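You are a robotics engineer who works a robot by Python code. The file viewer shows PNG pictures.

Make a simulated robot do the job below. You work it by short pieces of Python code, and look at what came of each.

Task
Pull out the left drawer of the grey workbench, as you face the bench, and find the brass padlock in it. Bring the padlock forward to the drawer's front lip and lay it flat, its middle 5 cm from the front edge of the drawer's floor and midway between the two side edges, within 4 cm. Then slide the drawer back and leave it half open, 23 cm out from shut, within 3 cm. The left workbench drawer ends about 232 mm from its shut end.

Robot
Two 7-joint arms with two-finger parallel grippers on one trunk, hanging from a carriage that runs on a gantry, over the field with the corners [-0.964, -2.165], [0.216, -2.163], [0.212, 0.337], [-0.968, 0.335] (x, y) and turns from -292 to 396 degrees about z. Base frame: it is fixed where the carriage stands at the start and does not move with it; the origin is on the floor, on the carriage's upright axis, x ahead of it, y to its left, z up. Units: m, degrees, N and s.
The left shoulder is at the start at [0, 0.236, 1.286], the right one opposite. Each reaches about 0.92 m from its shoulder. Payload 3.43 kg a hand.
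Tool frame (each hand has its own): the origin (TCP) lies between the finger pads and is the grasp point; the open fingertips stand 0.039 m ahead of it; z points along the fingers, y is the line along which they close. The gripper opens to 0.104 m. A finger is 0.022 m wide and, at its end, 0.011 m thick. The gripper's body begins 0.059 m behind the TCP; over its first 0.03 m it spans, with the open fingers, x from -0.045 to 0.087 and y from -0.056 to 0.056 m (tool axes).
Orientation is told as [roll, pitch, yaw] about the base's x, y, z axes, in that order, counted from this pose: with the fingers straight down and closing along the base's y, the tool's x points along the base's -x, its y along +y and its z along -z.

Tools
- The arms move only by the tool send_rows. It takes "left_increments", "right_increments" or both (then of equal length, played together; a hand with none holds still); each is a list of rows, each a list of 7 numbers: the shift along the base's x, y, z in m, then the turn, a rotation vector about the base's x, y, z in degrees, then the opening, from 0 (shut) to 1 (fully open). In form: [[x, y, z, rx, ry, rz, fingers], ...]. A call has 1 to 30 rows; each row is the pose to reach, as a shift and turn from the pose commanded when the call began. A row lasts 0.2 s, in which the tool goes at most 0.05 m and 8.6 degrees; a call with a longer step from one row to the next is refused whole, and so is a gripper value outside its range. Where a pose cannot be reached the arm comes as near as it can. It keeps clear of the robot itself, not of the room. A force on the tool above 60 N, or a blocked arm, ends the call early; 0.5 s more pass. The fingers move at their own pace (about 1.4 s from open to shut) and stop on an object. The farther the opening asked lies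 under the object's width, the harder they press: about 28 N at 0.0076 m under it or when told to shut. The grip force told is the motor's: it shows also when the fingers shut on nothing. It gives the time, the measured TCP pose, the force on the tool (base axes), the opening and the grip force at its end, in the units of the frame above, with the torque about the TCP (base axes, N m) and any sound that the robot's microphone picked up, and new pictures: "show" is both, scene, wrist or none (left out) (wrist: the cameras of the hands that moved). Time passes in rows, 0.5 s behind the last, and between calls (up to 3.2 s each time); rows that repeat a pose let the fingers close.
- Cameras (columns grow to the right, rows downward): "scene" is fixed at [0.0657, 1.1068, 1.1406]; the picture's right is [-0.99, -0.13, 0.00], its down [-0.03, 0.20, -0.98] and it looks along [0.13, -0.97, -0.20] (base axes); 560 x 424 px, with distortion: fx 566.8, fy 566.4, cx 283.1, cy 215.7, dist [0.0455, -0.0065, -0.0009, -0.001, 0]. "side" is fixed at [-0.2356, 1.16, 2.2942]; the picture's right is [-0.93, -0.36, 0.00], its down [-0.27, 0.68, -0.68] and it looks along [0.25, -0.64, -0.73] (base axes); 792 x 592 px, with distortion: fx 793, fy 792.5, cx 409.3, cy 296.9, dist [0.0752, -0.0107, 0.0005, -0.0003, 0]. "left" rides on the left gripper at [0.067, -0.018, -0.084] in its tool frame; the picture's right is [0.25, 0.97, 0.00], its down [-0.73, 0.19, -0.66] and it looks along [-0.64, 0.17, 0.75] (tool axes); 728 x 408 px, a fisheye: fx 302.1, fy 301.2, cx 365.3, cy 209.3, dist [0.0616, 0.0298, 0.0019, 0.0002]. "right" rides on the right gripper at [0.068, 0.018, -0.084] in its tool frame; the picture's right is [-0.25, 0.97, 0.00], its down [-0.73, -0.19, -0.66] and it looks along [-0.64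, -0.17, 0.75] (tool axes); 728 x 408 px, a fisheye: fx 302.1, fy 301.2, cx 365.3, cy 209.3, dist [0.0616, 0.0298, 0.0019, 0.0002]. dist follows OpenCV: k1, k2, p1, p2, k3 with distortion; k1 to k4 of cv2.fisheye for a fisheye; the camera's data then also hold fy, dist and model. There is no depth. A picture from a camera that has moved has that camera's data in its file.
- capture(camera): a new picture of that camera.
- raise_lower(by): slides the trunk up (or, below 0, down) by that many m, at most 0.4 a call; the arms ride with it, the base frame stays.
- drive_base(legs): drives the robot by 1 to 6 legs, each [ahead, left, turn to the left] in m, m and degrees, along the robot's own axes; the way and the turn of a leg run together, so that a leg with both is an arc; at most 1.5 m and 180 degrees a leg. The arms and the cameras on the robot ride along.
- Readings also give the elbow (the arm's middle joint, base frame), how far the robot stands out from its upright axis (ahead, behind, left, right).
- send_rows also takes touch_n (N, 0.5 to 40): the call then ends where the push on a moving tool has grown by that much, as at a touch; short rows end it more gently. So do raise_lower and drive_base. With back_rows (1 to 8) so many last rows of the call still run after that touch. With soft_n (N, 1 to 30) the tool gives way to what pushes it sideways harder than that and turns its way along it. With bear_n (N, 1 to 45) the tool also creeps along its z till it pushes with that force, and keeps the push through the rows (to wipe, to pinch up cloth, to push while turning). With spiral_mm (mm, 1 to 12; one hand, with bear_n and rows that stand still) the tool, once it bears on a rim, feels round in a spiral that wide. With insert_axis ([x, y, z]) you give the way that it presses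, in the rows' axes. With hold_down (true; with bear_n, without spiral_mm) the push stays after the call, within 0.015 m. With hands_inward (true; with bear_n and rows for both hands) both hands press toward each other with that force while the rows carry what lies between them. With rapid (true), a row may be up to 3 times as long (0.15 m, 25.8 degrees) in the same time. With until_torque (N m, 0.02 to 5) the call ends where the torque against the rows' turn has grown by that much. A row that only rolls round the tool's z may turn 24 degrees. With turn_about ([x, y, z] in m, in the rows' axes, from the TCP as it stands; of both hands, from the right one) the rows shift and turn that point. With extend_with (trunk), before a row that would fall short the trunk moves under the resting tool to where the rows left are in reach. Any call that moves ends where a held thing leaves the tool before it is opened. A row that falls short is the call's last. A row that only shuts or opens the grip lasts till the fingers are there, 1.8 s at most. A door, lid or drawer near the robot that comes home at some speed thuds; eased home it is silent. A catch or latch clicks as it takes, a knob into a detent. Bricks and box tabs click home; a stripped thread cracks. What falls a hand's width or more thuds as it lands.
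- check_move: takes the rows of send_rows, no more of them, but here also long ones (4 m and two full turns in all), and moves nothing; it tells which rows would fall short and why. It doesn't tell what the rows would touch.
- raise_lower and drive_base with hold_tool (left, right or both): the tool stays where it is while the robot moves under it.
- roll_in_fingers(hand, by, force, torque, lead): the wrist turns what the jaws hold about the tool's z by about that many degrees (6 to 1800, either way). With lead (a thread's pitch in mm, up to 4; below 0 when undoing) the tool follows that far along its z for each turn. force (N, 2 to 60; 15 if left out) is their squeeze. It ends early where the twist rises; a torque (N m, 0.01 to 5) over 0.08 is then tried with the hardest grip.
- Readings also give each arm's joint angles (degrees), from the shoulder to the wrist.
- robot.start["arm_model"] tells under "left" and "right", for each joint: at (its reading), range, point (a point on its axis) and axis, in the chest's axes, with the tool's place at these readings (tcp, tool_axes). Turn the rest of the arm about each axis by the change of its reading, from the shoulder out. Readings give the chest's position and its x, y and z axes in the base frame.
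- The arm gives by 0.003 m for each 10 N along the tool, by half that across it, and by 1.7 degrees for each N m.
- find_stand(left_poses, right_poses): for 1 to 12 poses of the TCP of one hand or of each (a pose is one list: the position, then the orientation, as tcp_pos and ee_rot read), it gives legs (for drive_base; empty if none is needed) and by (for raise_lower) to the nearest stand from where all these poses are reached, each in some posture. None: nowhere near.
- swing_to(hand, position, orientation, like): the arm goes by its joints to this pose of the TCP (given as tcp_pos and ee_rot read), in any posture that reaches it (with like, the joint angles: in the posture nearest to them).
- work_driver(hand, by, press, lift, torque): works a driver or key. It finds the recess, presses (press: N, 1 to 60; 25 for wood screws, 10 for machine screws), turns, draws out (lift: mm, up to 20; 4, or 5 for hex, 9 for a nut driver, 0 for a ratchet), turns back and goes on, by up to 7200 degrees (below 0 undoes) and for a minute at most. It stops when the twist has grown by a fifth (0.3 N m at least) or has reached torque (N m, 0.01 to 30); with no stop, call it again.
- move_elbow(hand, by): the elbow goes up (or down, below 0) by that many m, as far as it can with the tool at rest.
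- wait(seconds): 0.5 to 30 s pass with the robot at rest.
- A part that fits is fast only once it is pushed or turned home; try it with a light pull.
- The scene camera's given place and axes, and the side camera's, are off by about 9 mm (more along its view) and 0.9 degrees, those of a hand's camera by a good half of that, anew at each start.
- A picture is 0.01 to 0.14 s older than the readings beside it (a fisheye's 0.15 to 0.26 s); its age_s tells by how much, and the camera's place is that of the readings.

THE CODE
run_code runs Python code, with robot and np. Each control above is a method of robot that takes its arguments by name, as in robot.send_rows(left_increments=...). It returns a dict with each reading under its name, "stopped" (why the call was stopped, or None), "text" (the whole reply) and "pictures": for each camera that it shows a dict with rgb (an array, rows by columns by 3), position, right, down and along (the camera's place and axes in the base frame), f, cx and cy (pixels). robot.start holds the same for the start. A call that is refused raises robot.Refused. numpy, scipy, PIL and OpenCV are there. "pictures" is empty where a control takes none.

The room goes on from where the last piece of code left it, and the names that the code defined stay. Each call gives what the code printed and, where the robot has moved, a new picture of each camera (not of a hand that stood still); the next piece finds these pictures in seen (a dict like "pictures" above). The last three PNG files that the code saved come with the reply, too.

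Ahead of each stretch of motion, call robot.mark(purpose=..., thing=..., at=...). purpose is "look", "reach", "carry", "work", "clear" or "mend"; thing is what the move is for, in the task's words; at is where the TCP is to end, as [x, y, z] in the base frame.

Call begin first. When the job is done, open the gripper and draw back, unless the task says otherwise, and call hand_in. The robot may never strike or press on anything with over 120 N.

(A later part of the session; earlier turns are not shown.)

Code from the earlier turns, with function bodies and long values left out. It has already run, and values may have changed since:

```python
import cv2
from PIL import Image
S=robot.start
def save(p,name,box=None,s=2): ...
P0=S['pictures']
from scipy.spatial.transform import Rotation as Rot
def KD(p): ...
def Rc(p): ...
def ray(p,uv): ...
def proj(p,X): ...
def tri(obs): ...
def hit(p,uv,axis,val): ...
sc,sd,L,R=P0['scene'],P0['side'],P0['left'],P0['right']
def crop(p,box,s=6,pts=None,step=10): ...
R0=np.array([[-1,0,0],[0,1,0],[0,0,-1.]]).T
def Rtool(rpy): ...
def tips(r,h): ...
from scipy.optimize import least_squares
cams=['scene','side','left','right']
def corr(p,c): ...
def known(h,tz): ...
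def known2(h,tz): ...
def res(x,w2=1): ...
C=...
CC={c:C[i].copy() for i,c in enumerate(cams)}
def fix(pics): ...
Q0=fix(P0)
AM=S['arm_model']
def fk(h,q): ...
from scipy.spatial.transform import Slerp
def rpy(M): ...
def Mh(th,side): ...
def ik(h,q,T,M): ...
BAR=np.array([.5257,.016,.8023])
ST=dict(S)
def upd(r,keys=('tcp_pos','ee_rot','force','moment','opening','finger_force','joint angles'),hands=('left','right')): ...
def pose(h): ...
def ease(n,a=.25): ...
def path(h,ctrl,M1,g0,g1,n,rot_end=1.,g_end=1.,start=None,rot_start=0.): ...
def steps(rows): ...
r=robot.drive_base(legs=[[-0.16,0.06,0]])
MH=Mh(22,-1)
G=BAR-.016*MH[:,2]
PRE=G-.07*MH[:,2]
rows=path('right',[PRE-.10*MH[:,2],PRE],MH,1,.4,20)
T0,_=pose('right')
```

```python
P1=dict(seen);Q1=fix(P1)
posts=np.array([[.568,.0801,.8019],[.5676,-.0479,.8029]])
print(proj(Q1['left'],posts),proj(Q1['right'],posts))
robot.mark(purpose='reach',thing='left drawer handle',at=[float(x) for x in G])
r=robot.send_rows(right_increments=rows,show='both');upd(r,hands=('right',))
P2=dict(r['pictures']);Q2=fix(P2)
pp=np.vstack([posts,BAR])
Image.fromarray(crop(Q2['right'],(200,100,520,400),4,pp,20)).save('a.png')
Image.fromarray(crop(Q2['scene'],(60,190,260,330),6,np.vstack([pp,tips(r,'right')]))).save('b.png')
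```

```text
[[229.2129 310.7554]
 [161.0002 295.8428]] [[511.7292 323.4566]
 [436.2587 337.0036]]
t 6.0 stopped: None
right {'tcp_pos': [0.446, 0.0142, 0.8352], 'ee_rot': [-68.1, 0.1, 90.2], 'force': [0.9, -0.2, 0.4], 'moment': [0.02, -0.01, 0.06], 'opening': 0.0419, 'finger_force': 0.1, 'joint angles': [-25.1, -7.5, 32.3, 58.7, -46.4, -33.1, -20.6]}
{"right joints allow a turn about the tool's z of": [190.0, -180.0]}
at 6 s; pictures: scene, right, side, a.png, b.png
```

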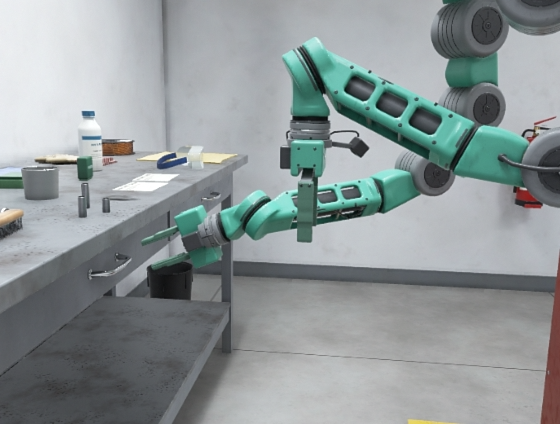

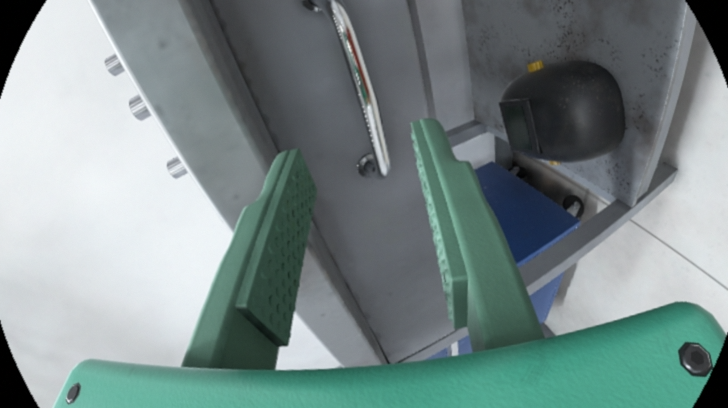

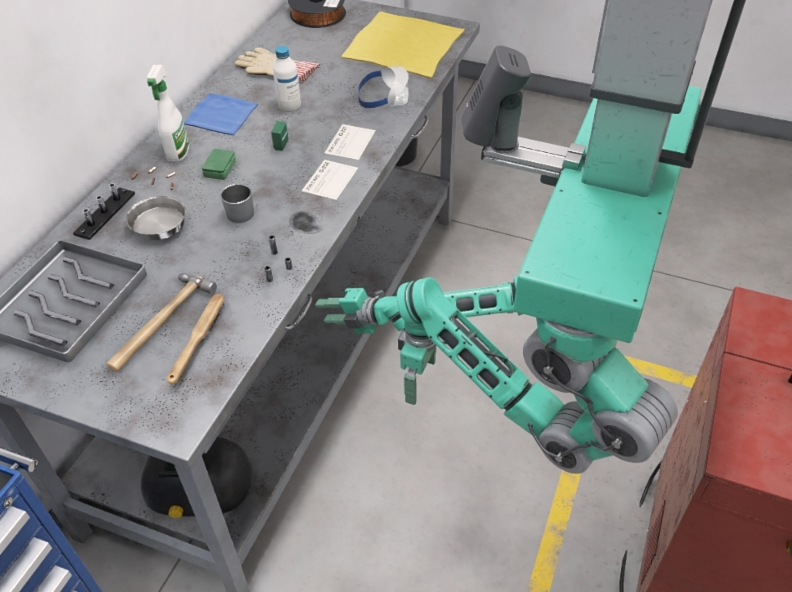

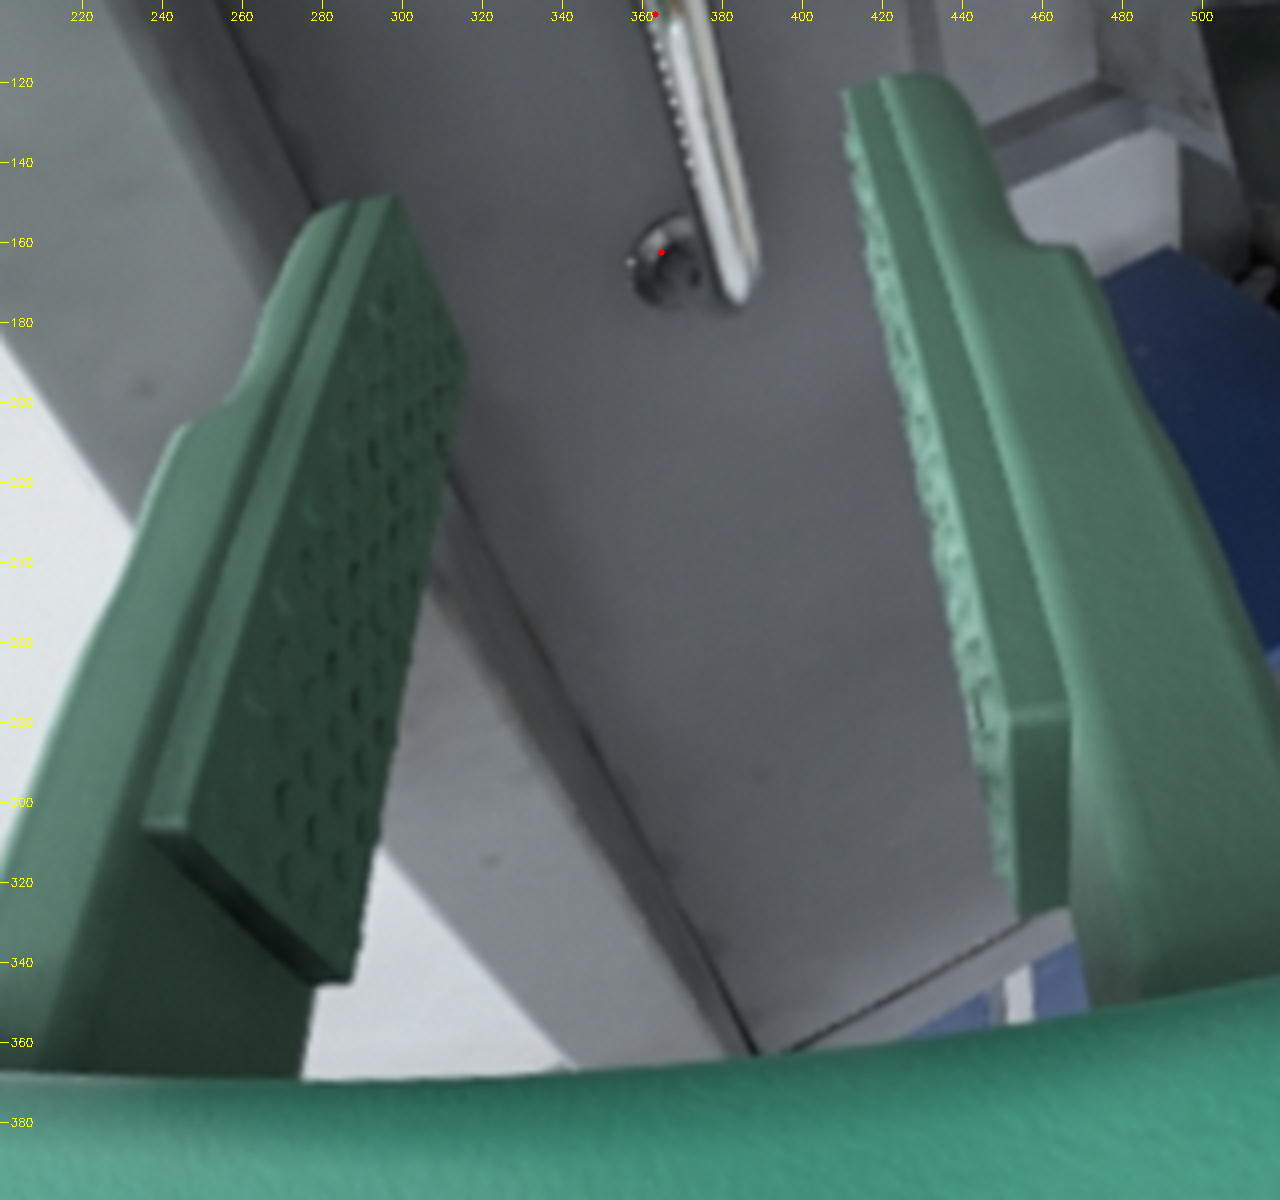

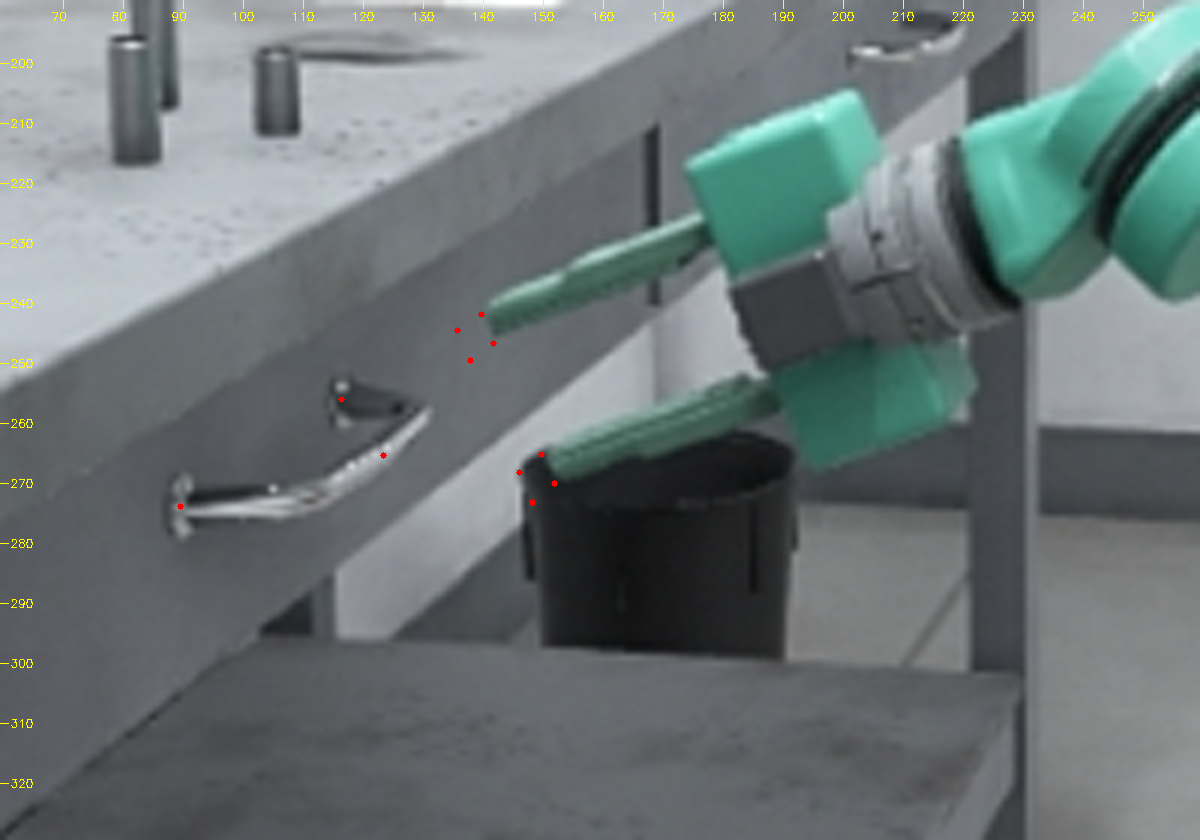

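```python
BAR=np.array([.5257,.017,.8005]);G=BAR-.014*MH[:,2]
rows=path('right',[G],None,.4,.4,5);rows.append(rows[-1][:6]+[0.])
robot.mark(purpose='reach',thing='left drawer handle',at=[float(x) for x in G])
r=robot.send_rows(right_increments=rows,show='both');upd(r,hands=('right',))
P3=dict(r['pictures']);Q3=fix(P3);T_SHUT=np.array(r['right_tcp_pos'])
Image.fromarray(crop(Q3['scene'],(60,190,260,330),6)).save('b.png')
```

```text
t 9.3 stopped: None
right {'tcp_pos': [0.5123, 0.0183, 0.8046], 'ee_rot': [-67.8, -0.4, 90.0], 'force': [0.6, -0.7, -2.8], 'moment': [0.29, 0.06, -0.08], 'opening': 0.0113, 'finger_force': 28.6, 'joint angles': [-22.2, 14.1, 18.3, 43.4, -59.2, -25.8, -10.3]}
{"right joints allow a turn about the tool's z of": [190.0, -190.0]}
at 9 s; pictures: scene, right, side, b.png
```

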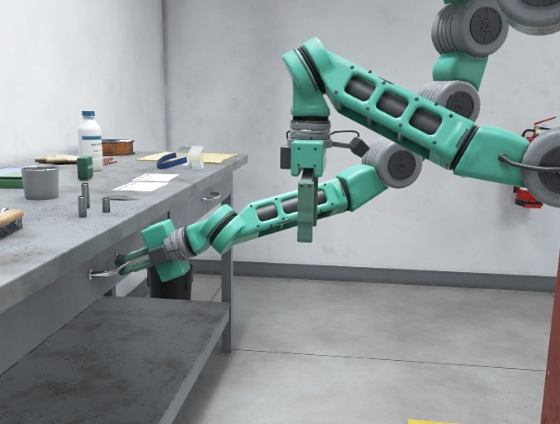

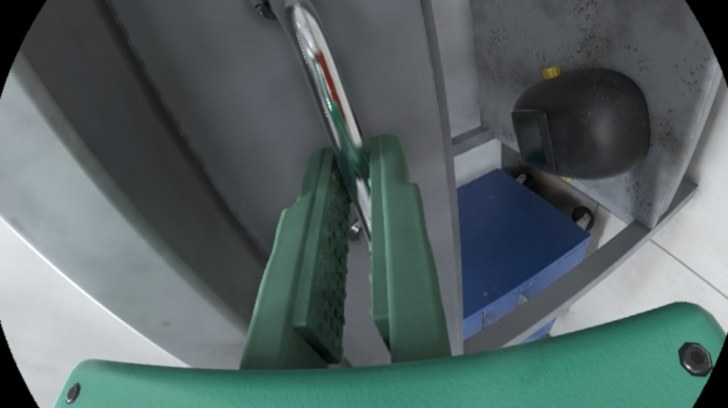

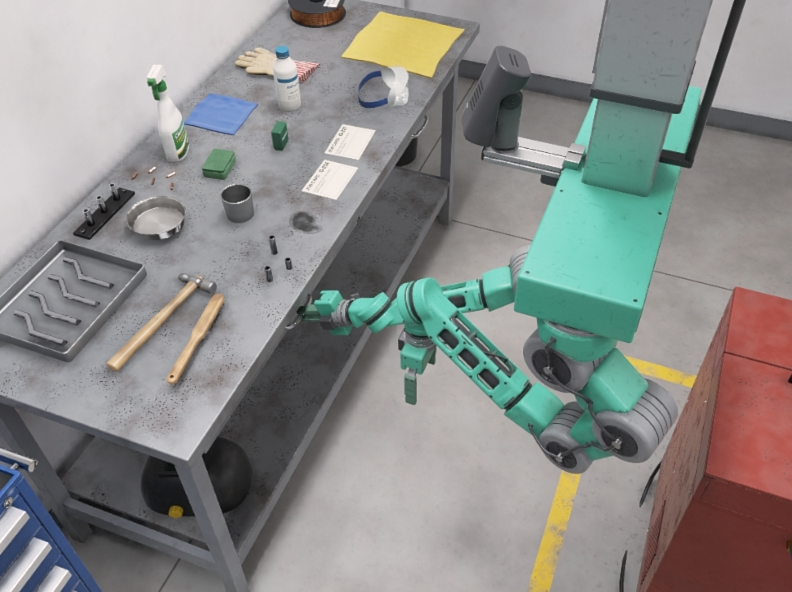

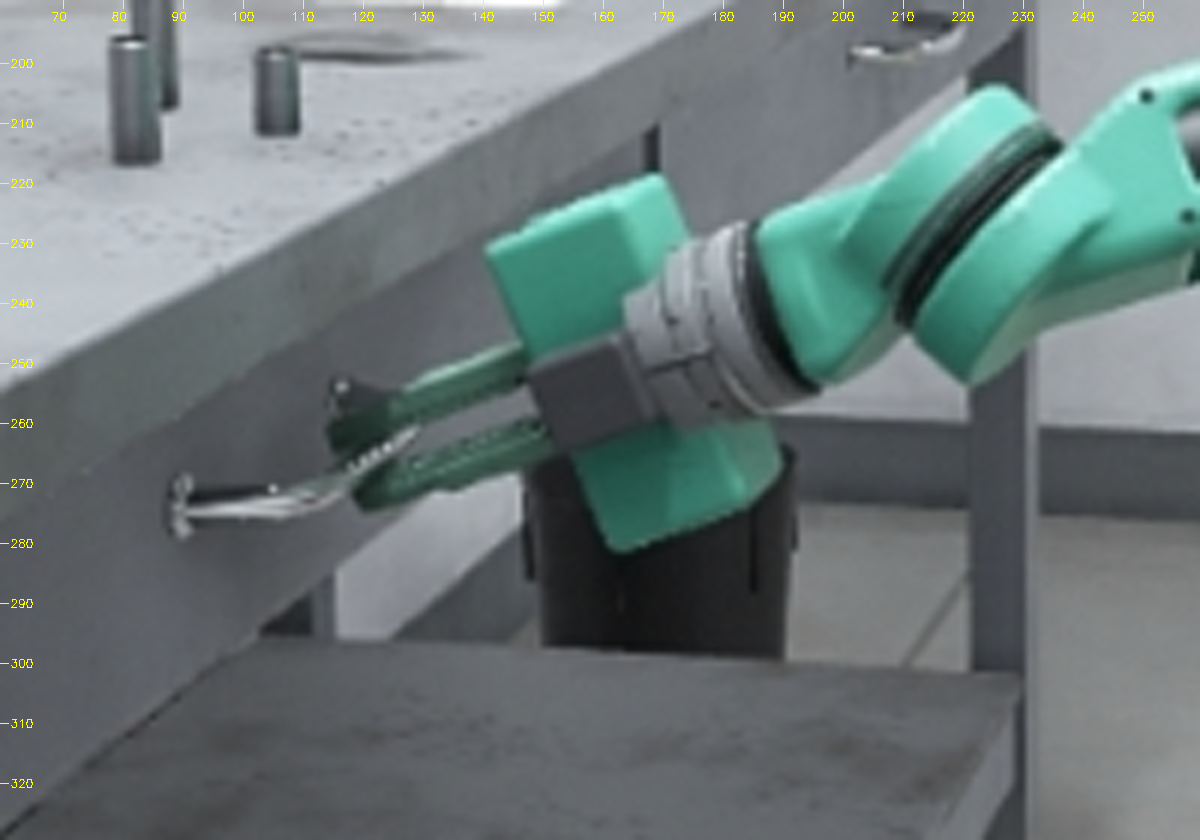

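```python
U=np.array([-1,-.005,0]);tgt=T_SHUT+.40*U
rows=path('right',[tgt],None,0,0,24)
robot.mark(purpose='work',thing='left drawer',at=[float(x) for x in tgt])
r=robot.send_rows(right_increments=rows,soft_n=10,show='both');upd(r,hands=('right',))
P4=dict(r['pictures']);P4['left']=robot.capture(camera='left')['pictures']['left'];Q4=fix(P4)
save(P4['left'],'a.png',None,2)
```

```text
t 14.5 stopped: None
right {'tcp_pos': [0.1163, 0.0176, 0.8049], 'ee_rot': [-67.9, -0.8, 89.9], 'force': [3.6, 2.3, -8.6], 'moment': [0.4, 0.14, -0.21], 'opening': 0.0113, 'finger_force': 27.7, 'joint angles': [-67.7, -49.0, 27.4, 97.0, -51.0, -75.6, 28.0]}
{"right joints allow a turn about the tool's z of": [140.0, -200.0]}
at 15 s; pictures: scene, right, side, a.png
```

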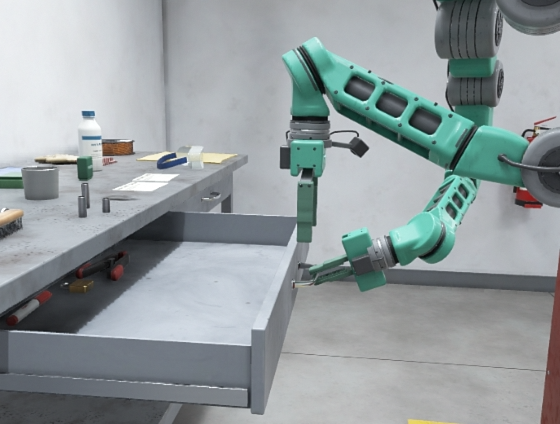

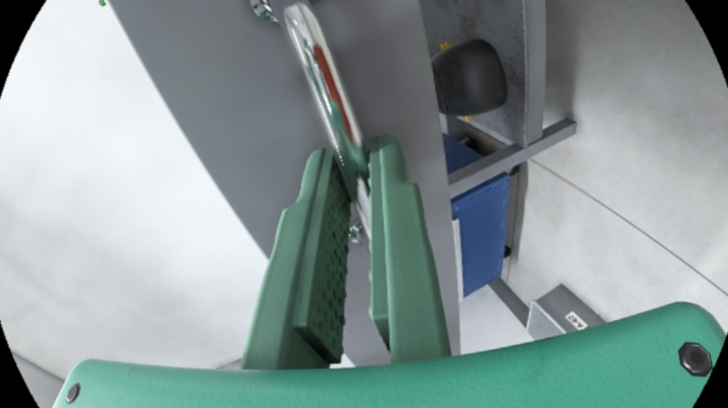

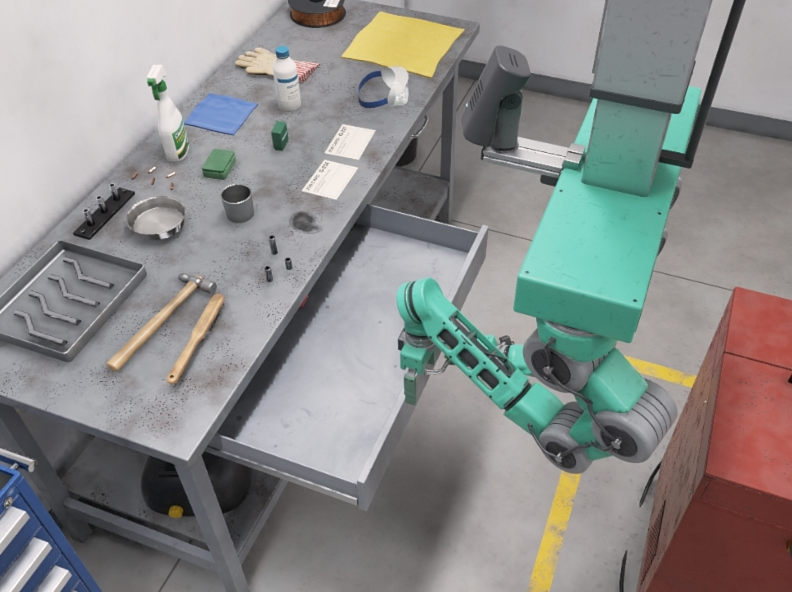

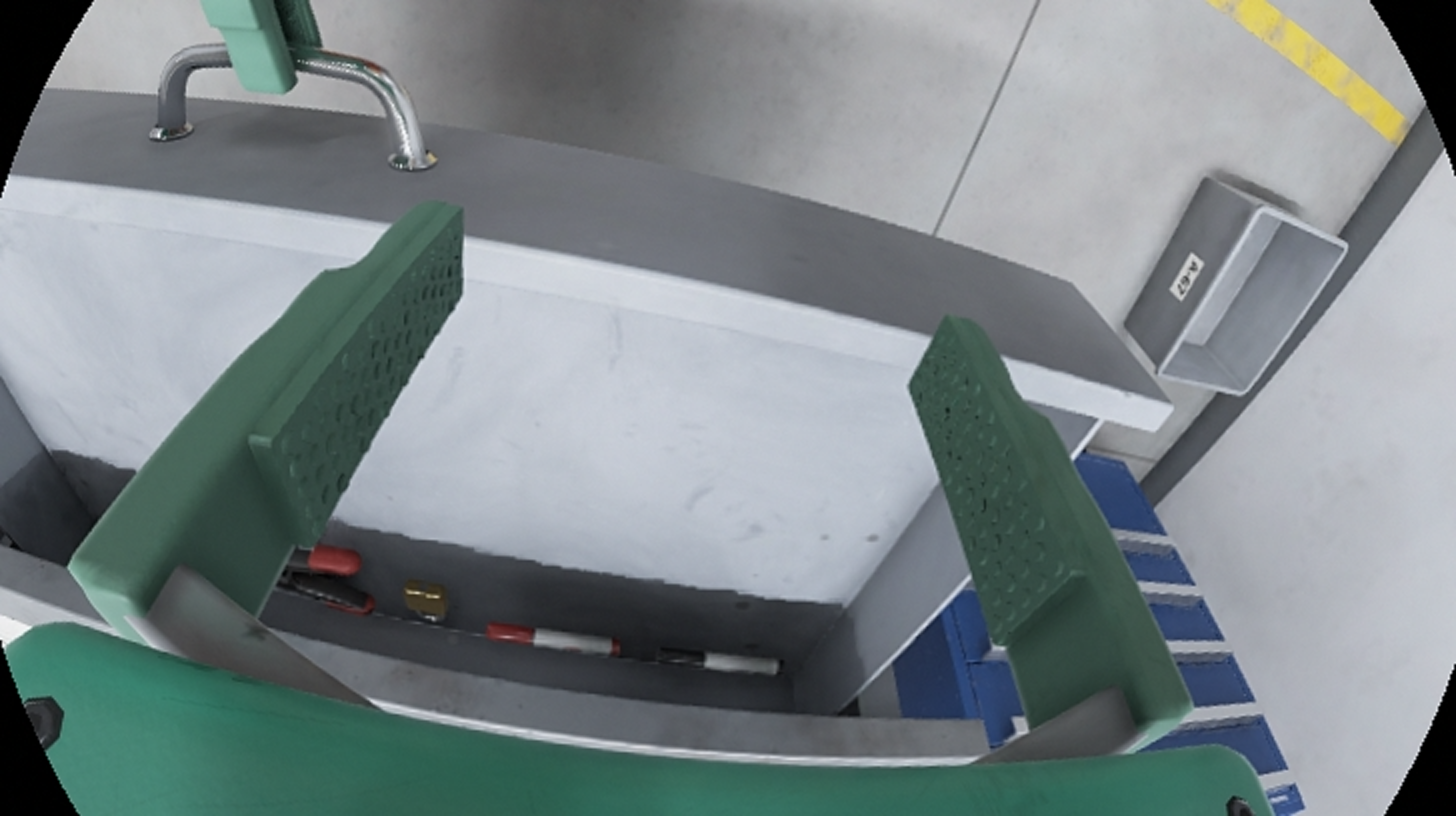

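```python
Image.fromarray(np.vstack([crop(P4['scene'],(0,240,140,335),10)])).save('a.png')
Image.fromarray(crop(P4['left'],(130,255,270,335),10)).save('b.png')
Image.fromarray(np.vstack([np.hstack([crop(P4['side'],(310,430,420,520),6),crop(P4['side'],(400,200,510,290),6)]),np.hstack([crop(P4['scene'],(190,320,300,424),6),crop(P4['scene'],(210,195,320,299),6)])])).save('c.png')
print(tri([(Q4['scene'],(81,285)),(Q4['left'],(212.5,299))]))
print('posts',hit(Q4['left'],(206,79.5),2,.801),hit(Q4['left'],(85.5,65),2,.801))
```

```text
Traceback (most recent call last):
  File "code12", line 4, in <module>
    Image.fromarray(np.vstack([np.hstack([crop(P4['side'],(310,430,420,520),6),crop(P4['side'],(400,200,510,290),6)]),np.hstack([crop(P4['scene'],(190,320,300,424),6),crop(P4['scene'],(210,195,320,299),6)])])).save('c.png')
                                               ~~^^^^^^^^
KeyError: 'side'
at 15 s; pictures: a.png, b.png
```

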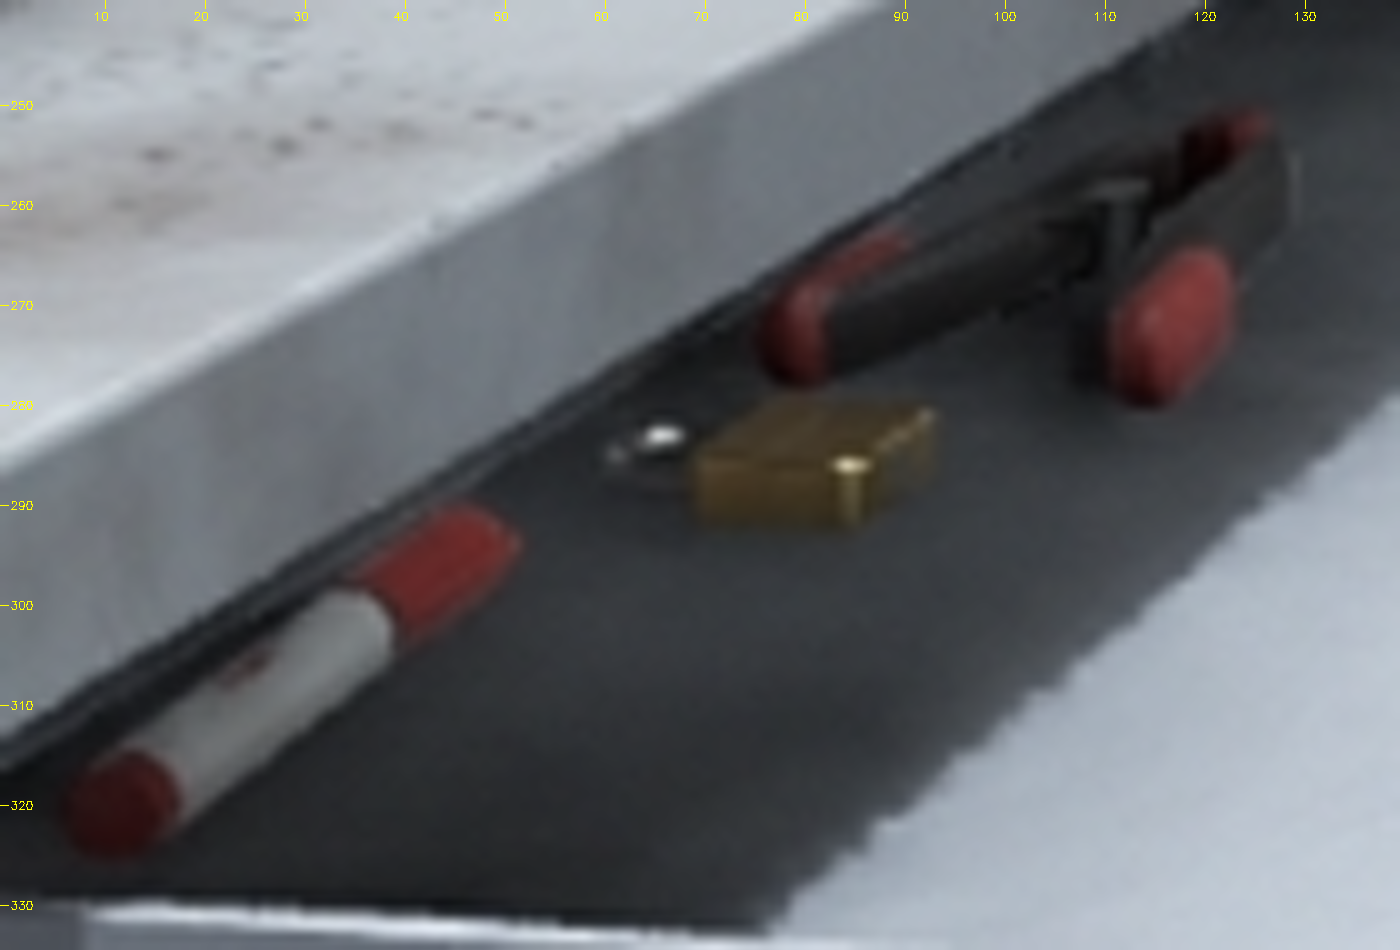

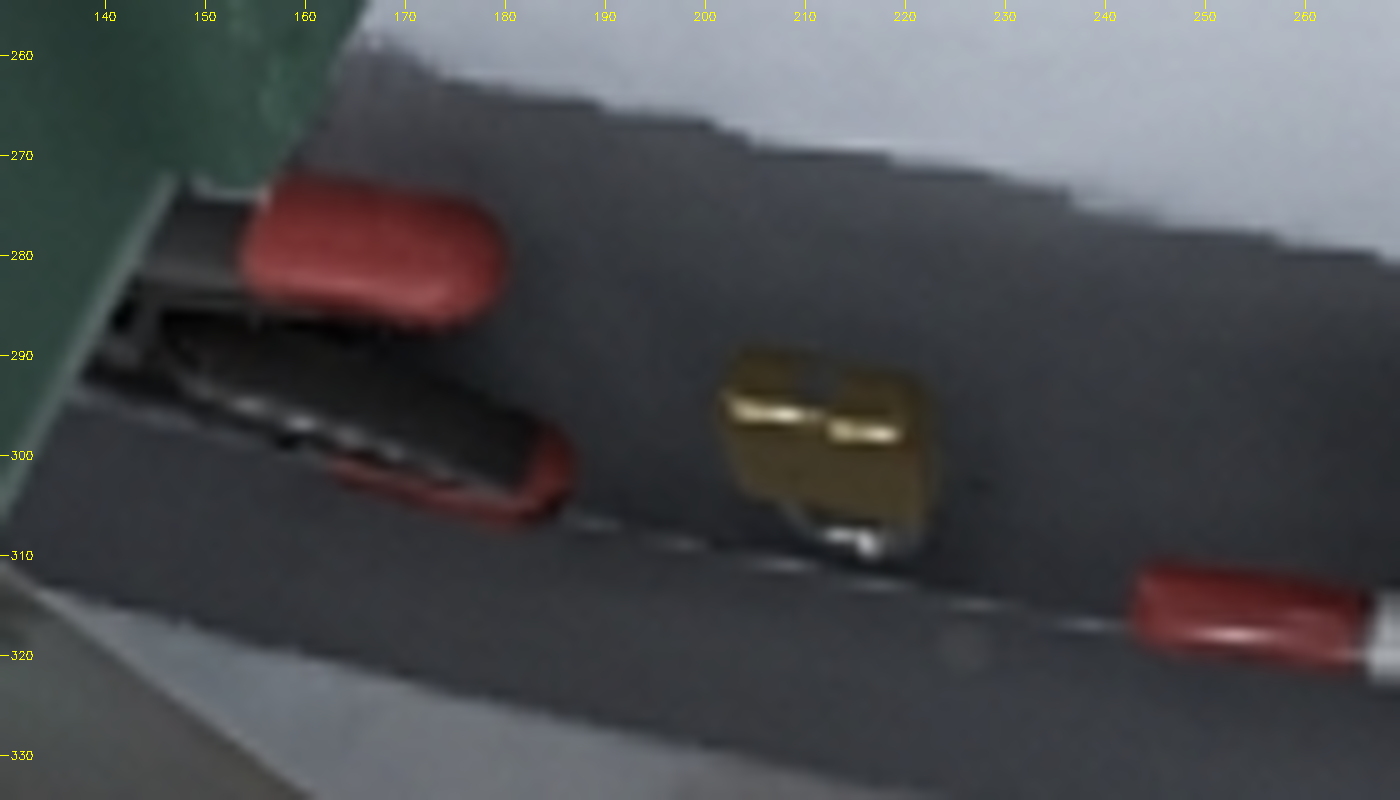

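```python
P4['side']=robot.capture(camera='side')['pictures']['side'];Q4=fix(P4)
Image.fromarray(np.vstack([np.hstack([crop(P4['side'],(310,430,420,520),6),crop(P4['side'],(400,200,510,290),6)]),np.hstack([crop(P4['scene'],(190,320,300,424),6),crop(P4['scene'],(210,195,320,299),6)])])).save('c.png')
print('front-left top',tri([(Q4['scene'],(85,286)),(Q4['left'],(221.5,298))]))
print('front-right top',tri([(Q4['scene'],(92.8,280.5)),(Q4['left'],(202,294.7))]))
print('back-left top',tri([(Q4['scene'],(69.3,285.5)),(Q4['left'],(223,306.8))]))
print('front-left bottom',tri([(Q4['scene'],(85.3,292.5)),(Q4['left'],(222,292))]))
print('shackle',hit(Q4['scene'],(60,285),2,.765),hit(Q4['left'],(216,310),2,.768))
print('clamp near handle tip',tri([(Q4['scene'],(114,275)),(Q4['left'],(178,280))]))
print('clamp far handle tip',tri([(Q4['scene'],(79,273)),(Q4['left'],(185,301.5))]))
print('marker cap',tri([(Q4['scene'],(47,294)),(Q4['left'],(244,315))]))
print('posts',hit(Q4['left'],(206,79.5),2,.801),hit(Q4['left'],(85.5,65),2,.801))
print('front top corner',tri([(Q4['scene'],(264,330)),(Q4['left'],(586,203)),(Q4['side'],(363,484))]))
Image.fromarray(crop(P4['left'],(490,130,610,240),8)).save('b.png')
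```

```text
front-left top (array([0.5917, 0.0542, 0.7676]), [0.0002, 0.0002])
front-right top (array([0.5938, 0.0154, 0.7674]), [0.0011, 0.0011])
back-left top (array([0.625 , 0.054 , 0.7677]), [0.0009, 0.0009])
front-left bottom (array([0.5937, 0.0509, 0.7531]), [0.0007, 0.0007])
shackle [0.6472 0.0484 0.765 ] [0.6469 0.0367 0.768 ]
clamp near handle tip (array([ 0.5665, -0.0292,  0.7651]), [0.0006, 0.0006])
clamp far handle tip (array([ 0.6457, -0.0308,  0.7656]), [0.0005, 0.0005])
marker cap (array([0.6503, 0.0944, 0.7632]), [0.0016, 0.0016])
posts [0.1709 0.0777 0.801 ] [ 0.1721 -0.0511  0.801 ]
front top corner (array([0.1697, 0.4352, 0.8579]), [0.0006, 0.0005, 0.0004])
at 15 s; pictures: c.png, b.png
```

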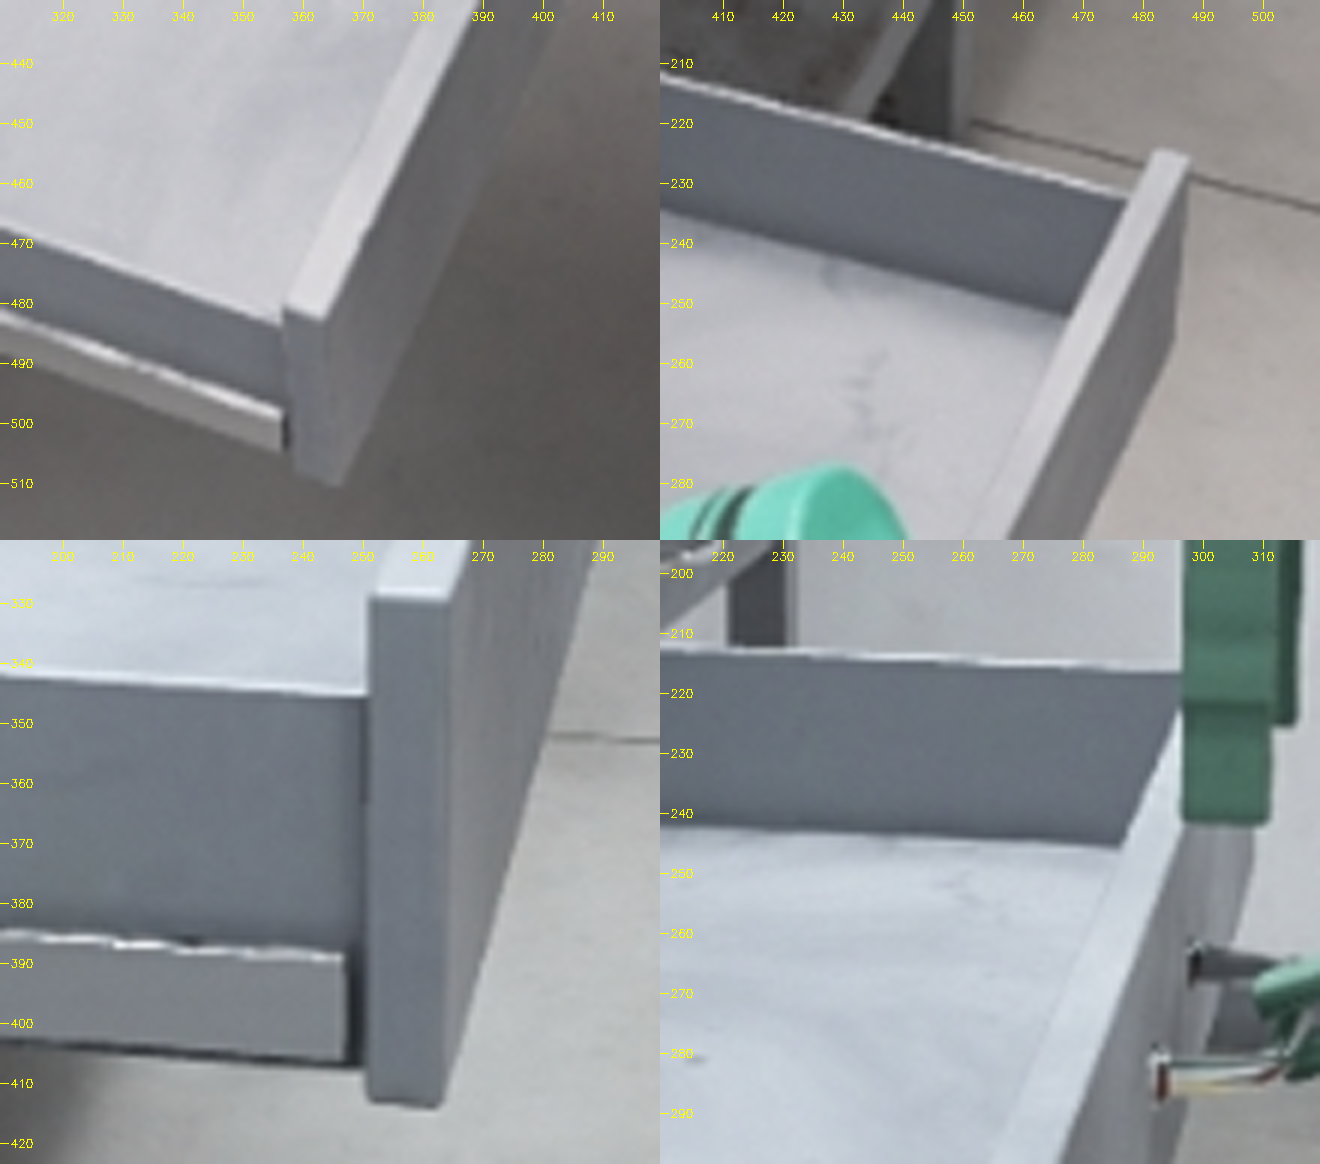

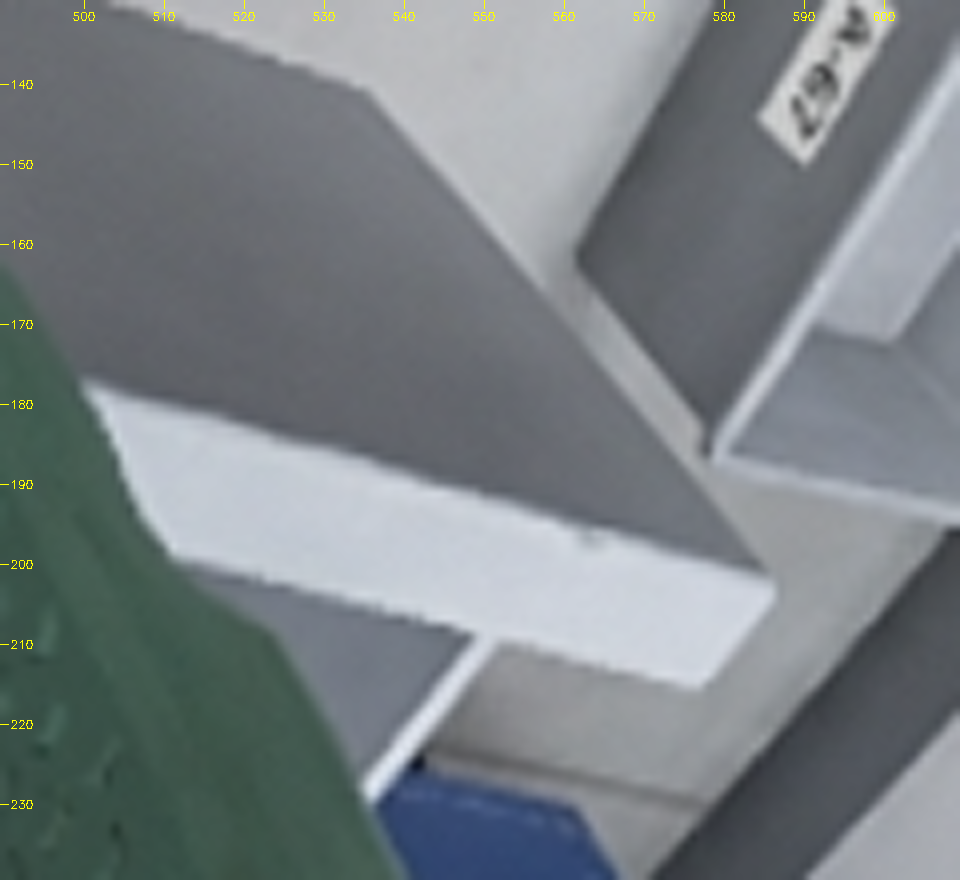

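```python
T4=np.array(ST['right_tcp_pos']);tgt=T4+np.array([-.068,0,-.001])
rows=path('right',[tgt],None,0,0,14)
robot.mark(purpose='work',thing='left drawer',at=[float(x) for x in tgt])
r=robot.send_rows(right_increments=rows,touch_n=12,show='both');upd(r,hands=('right',))
P5=dict(r['pictures'])
for c in('left','side'):P5[c]=robot.capture(camera=c)['pictures'][c]
Q5=fix(P5);print('out',T_SHUT-np.array(r['right_tcp_pos']))
TLc,MLc=pose('left')
im=crop(Q5['scene'],(265,25,395,250),6)
for x in np.arange(-.06,.121,.02):
  for z in np.arange(-.26,.041,.02):
    u,v=proj(Q5['scene'],TLc+MLc@np.array([x,-.018 if x>.04 else 0,z]))[0]
    cv2.circle(im,(int((u-265+.5)*6),int((v-25+.5)*6)),2,(255,0,0) if (abs(x)<1e-6 or abs(round(z*10)-z*10)<1e-6) else (0,0,255),-1)
Image.fromarray(im).save('b.png');save(P5['left'],'a.png',None,2)
```

```text
t 18.0 stopped: None
right {'tcp_pos': [0.0473, 0.0172, 0.8048], 'ee_rot': [-67.8, -0.7, 89.8], 'force': [4.5, 3.0, -5.0], 'moment': [0.37, 0.09, -0.18], 'opening': 0.0113, 'finger_force': 27.9, 'joint angles': [-86.9, -51.6, 27.1, 98.7, -39.7, -97.6, 44.0]}
{"right joints allow a turn about the tool's z of": [130.0, -220.0]}
out [ 0.465   0.0011 -0.0002]
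at 18 s; pictures: scene, right, side, b.png, a.png
```

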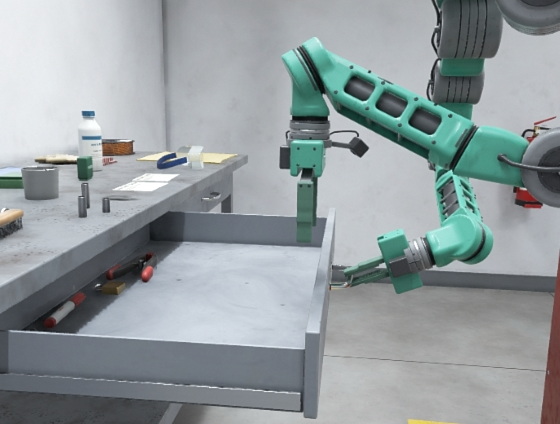

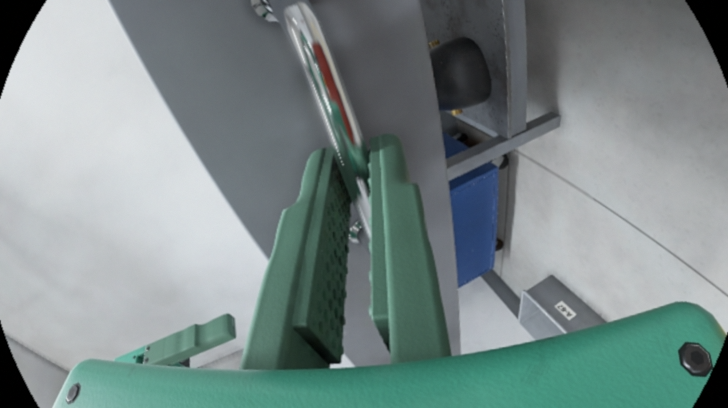

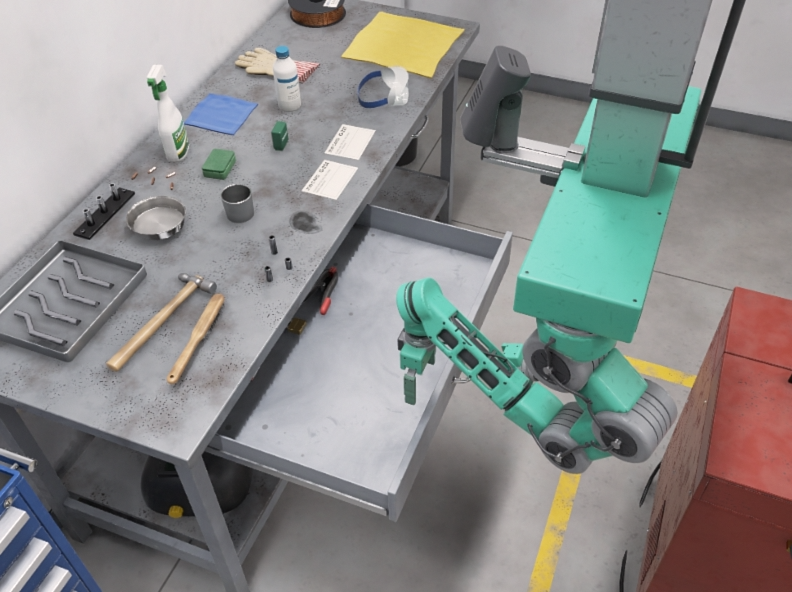

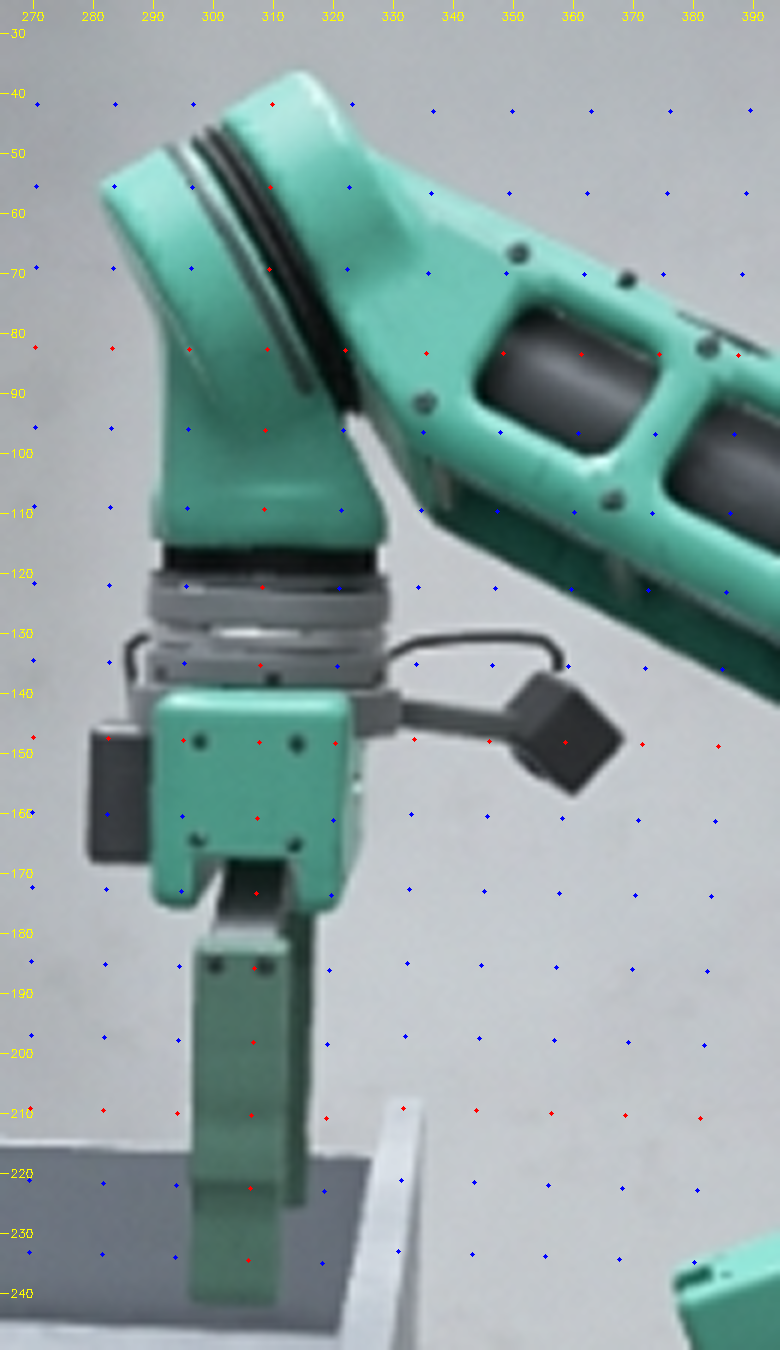

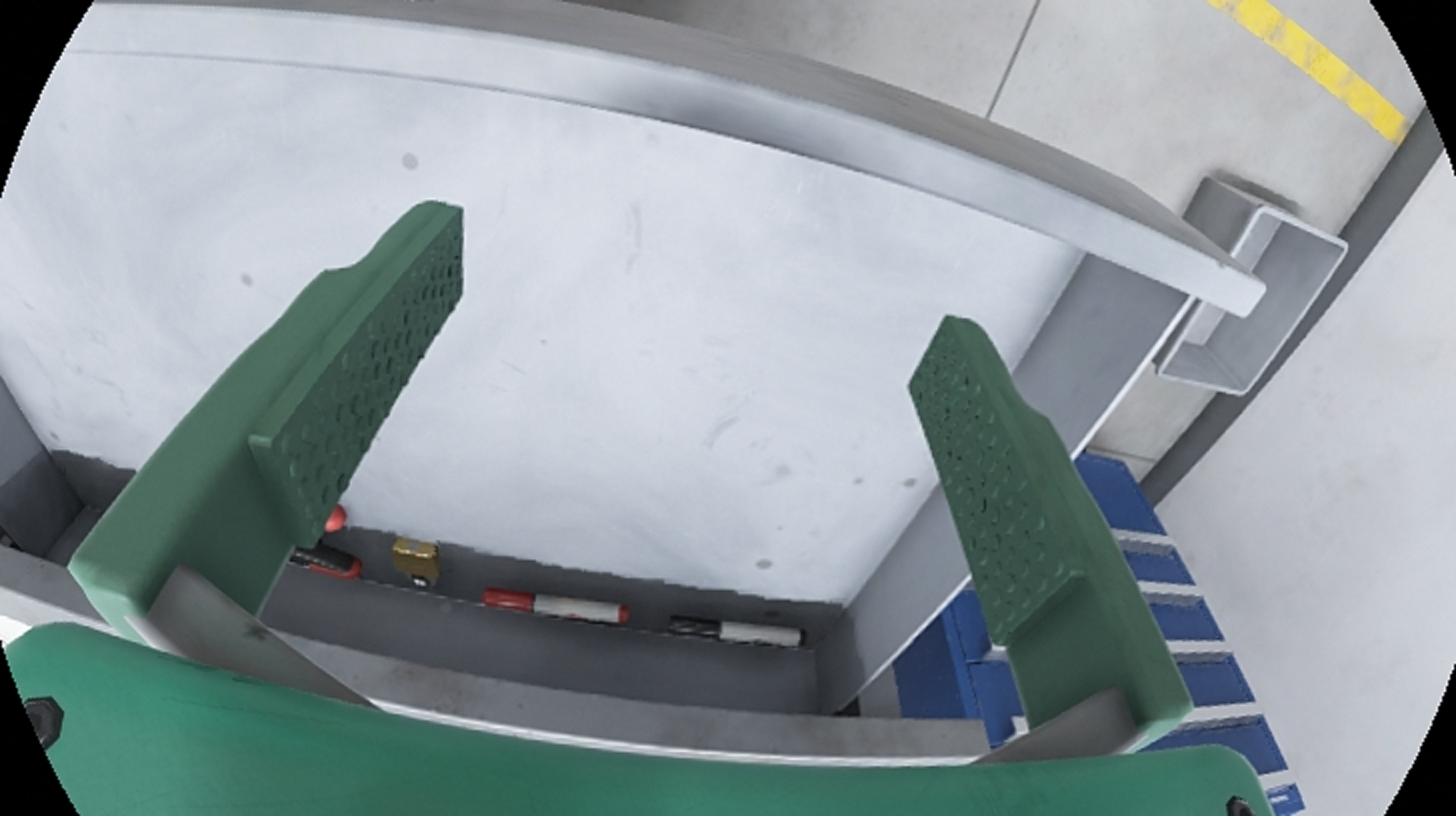

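```python
def boxpts(c,yaw=0,l=.033,w=.039,z0=.753,z1=.768):
    Rz=Rot.from_euler('z',yaw,degrees=True).as_matrix()
    return np.array([np.array([c[0],c[1],z])+Rz@np.array([a*l/2,b*w/2,0]) for a in(-1,1) for b in(-1,1) for z in(z0,z1)])
bp=boxpts((.5395,.0345))
Image.fromarray(np.hstack([crop(Q5['scene'],(85,265,135,310),10,bp),crop(Q5['left'],(183,258,233,303),10,bp),crop(Q5['side'],(275,303,325,348),10,bp)])).save('a.png')
def Mp(th,yaw=0): return Rot.from_euler('z',yaw,degrees=True).as_matrix()@Rot.from_euler('y',-(90-th),degrees=True).as_matrix()@R0
MP=Mp(40);GP=np.array([.518,.0345,.7885]);PREP=GP-.075*MP[:,2]
print(MP)
rowsL=path('left',[PREP-.12*MP[:,2],PREP],MP,1,.6,15,rot_end=.9)
print(steps(rowsL),robot.check_move(left_increments=rowsL)['text'])
T0,M0=pose('left')
def row(T,M,g): return [float(x) for x in list(np.array(T)-T0)+list(Rot.from_matrix(M@M0.T).as_rotvec(degrees=True))+[g]]
print(robot.check_move(left_increments=[row(PREP,MP,.6),row(GP,MP,.6),row([.42,.035,.83],MP,0),row([.32,.04,.86],Mp(40,-60),0),row([.22,.045,.84],Mp(40,-110),0),row([.183,.045,.7885],Mp(40,-110),0)])['text'])
print('front inner top',hit(Q5['left'],(400,76),2,.858),hit(Q5['side'],(387,492),2,.858),hit(Q5['side'],(506,231),2,.858))
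print('side floor edges',hit(Q5['left'],(530,148),2,.753),hit(Q5['left'],(440,277),2,.753),hit(Q4['side'],(440,245),2,.753),hit(Q4['scene'],(260,244.2),2,.753))
```

```text
[[-0.6428  0.      0.766 ]
 [ 0.      1.      0.    ]
 [-0.766   0.     -0.6428]]
(np.float64(0.0413), np.float64(4.53)) every row is in reach
every row is in reach
front inner top [0.1183 0.2278 0.858 ] [0.1172 0.4335 0.858 ] [ 0.1232 -0.4034  0.858 ]
side floor edges [0.1765 0.4251 0.753 ] [0.4372 0.4222 0.753 ] [ 0.3062 -0.3933  0.753 ] [ 0.3058 -0.3914  0.753 ]
at 18 s; pictures: scene, side, a.png
```

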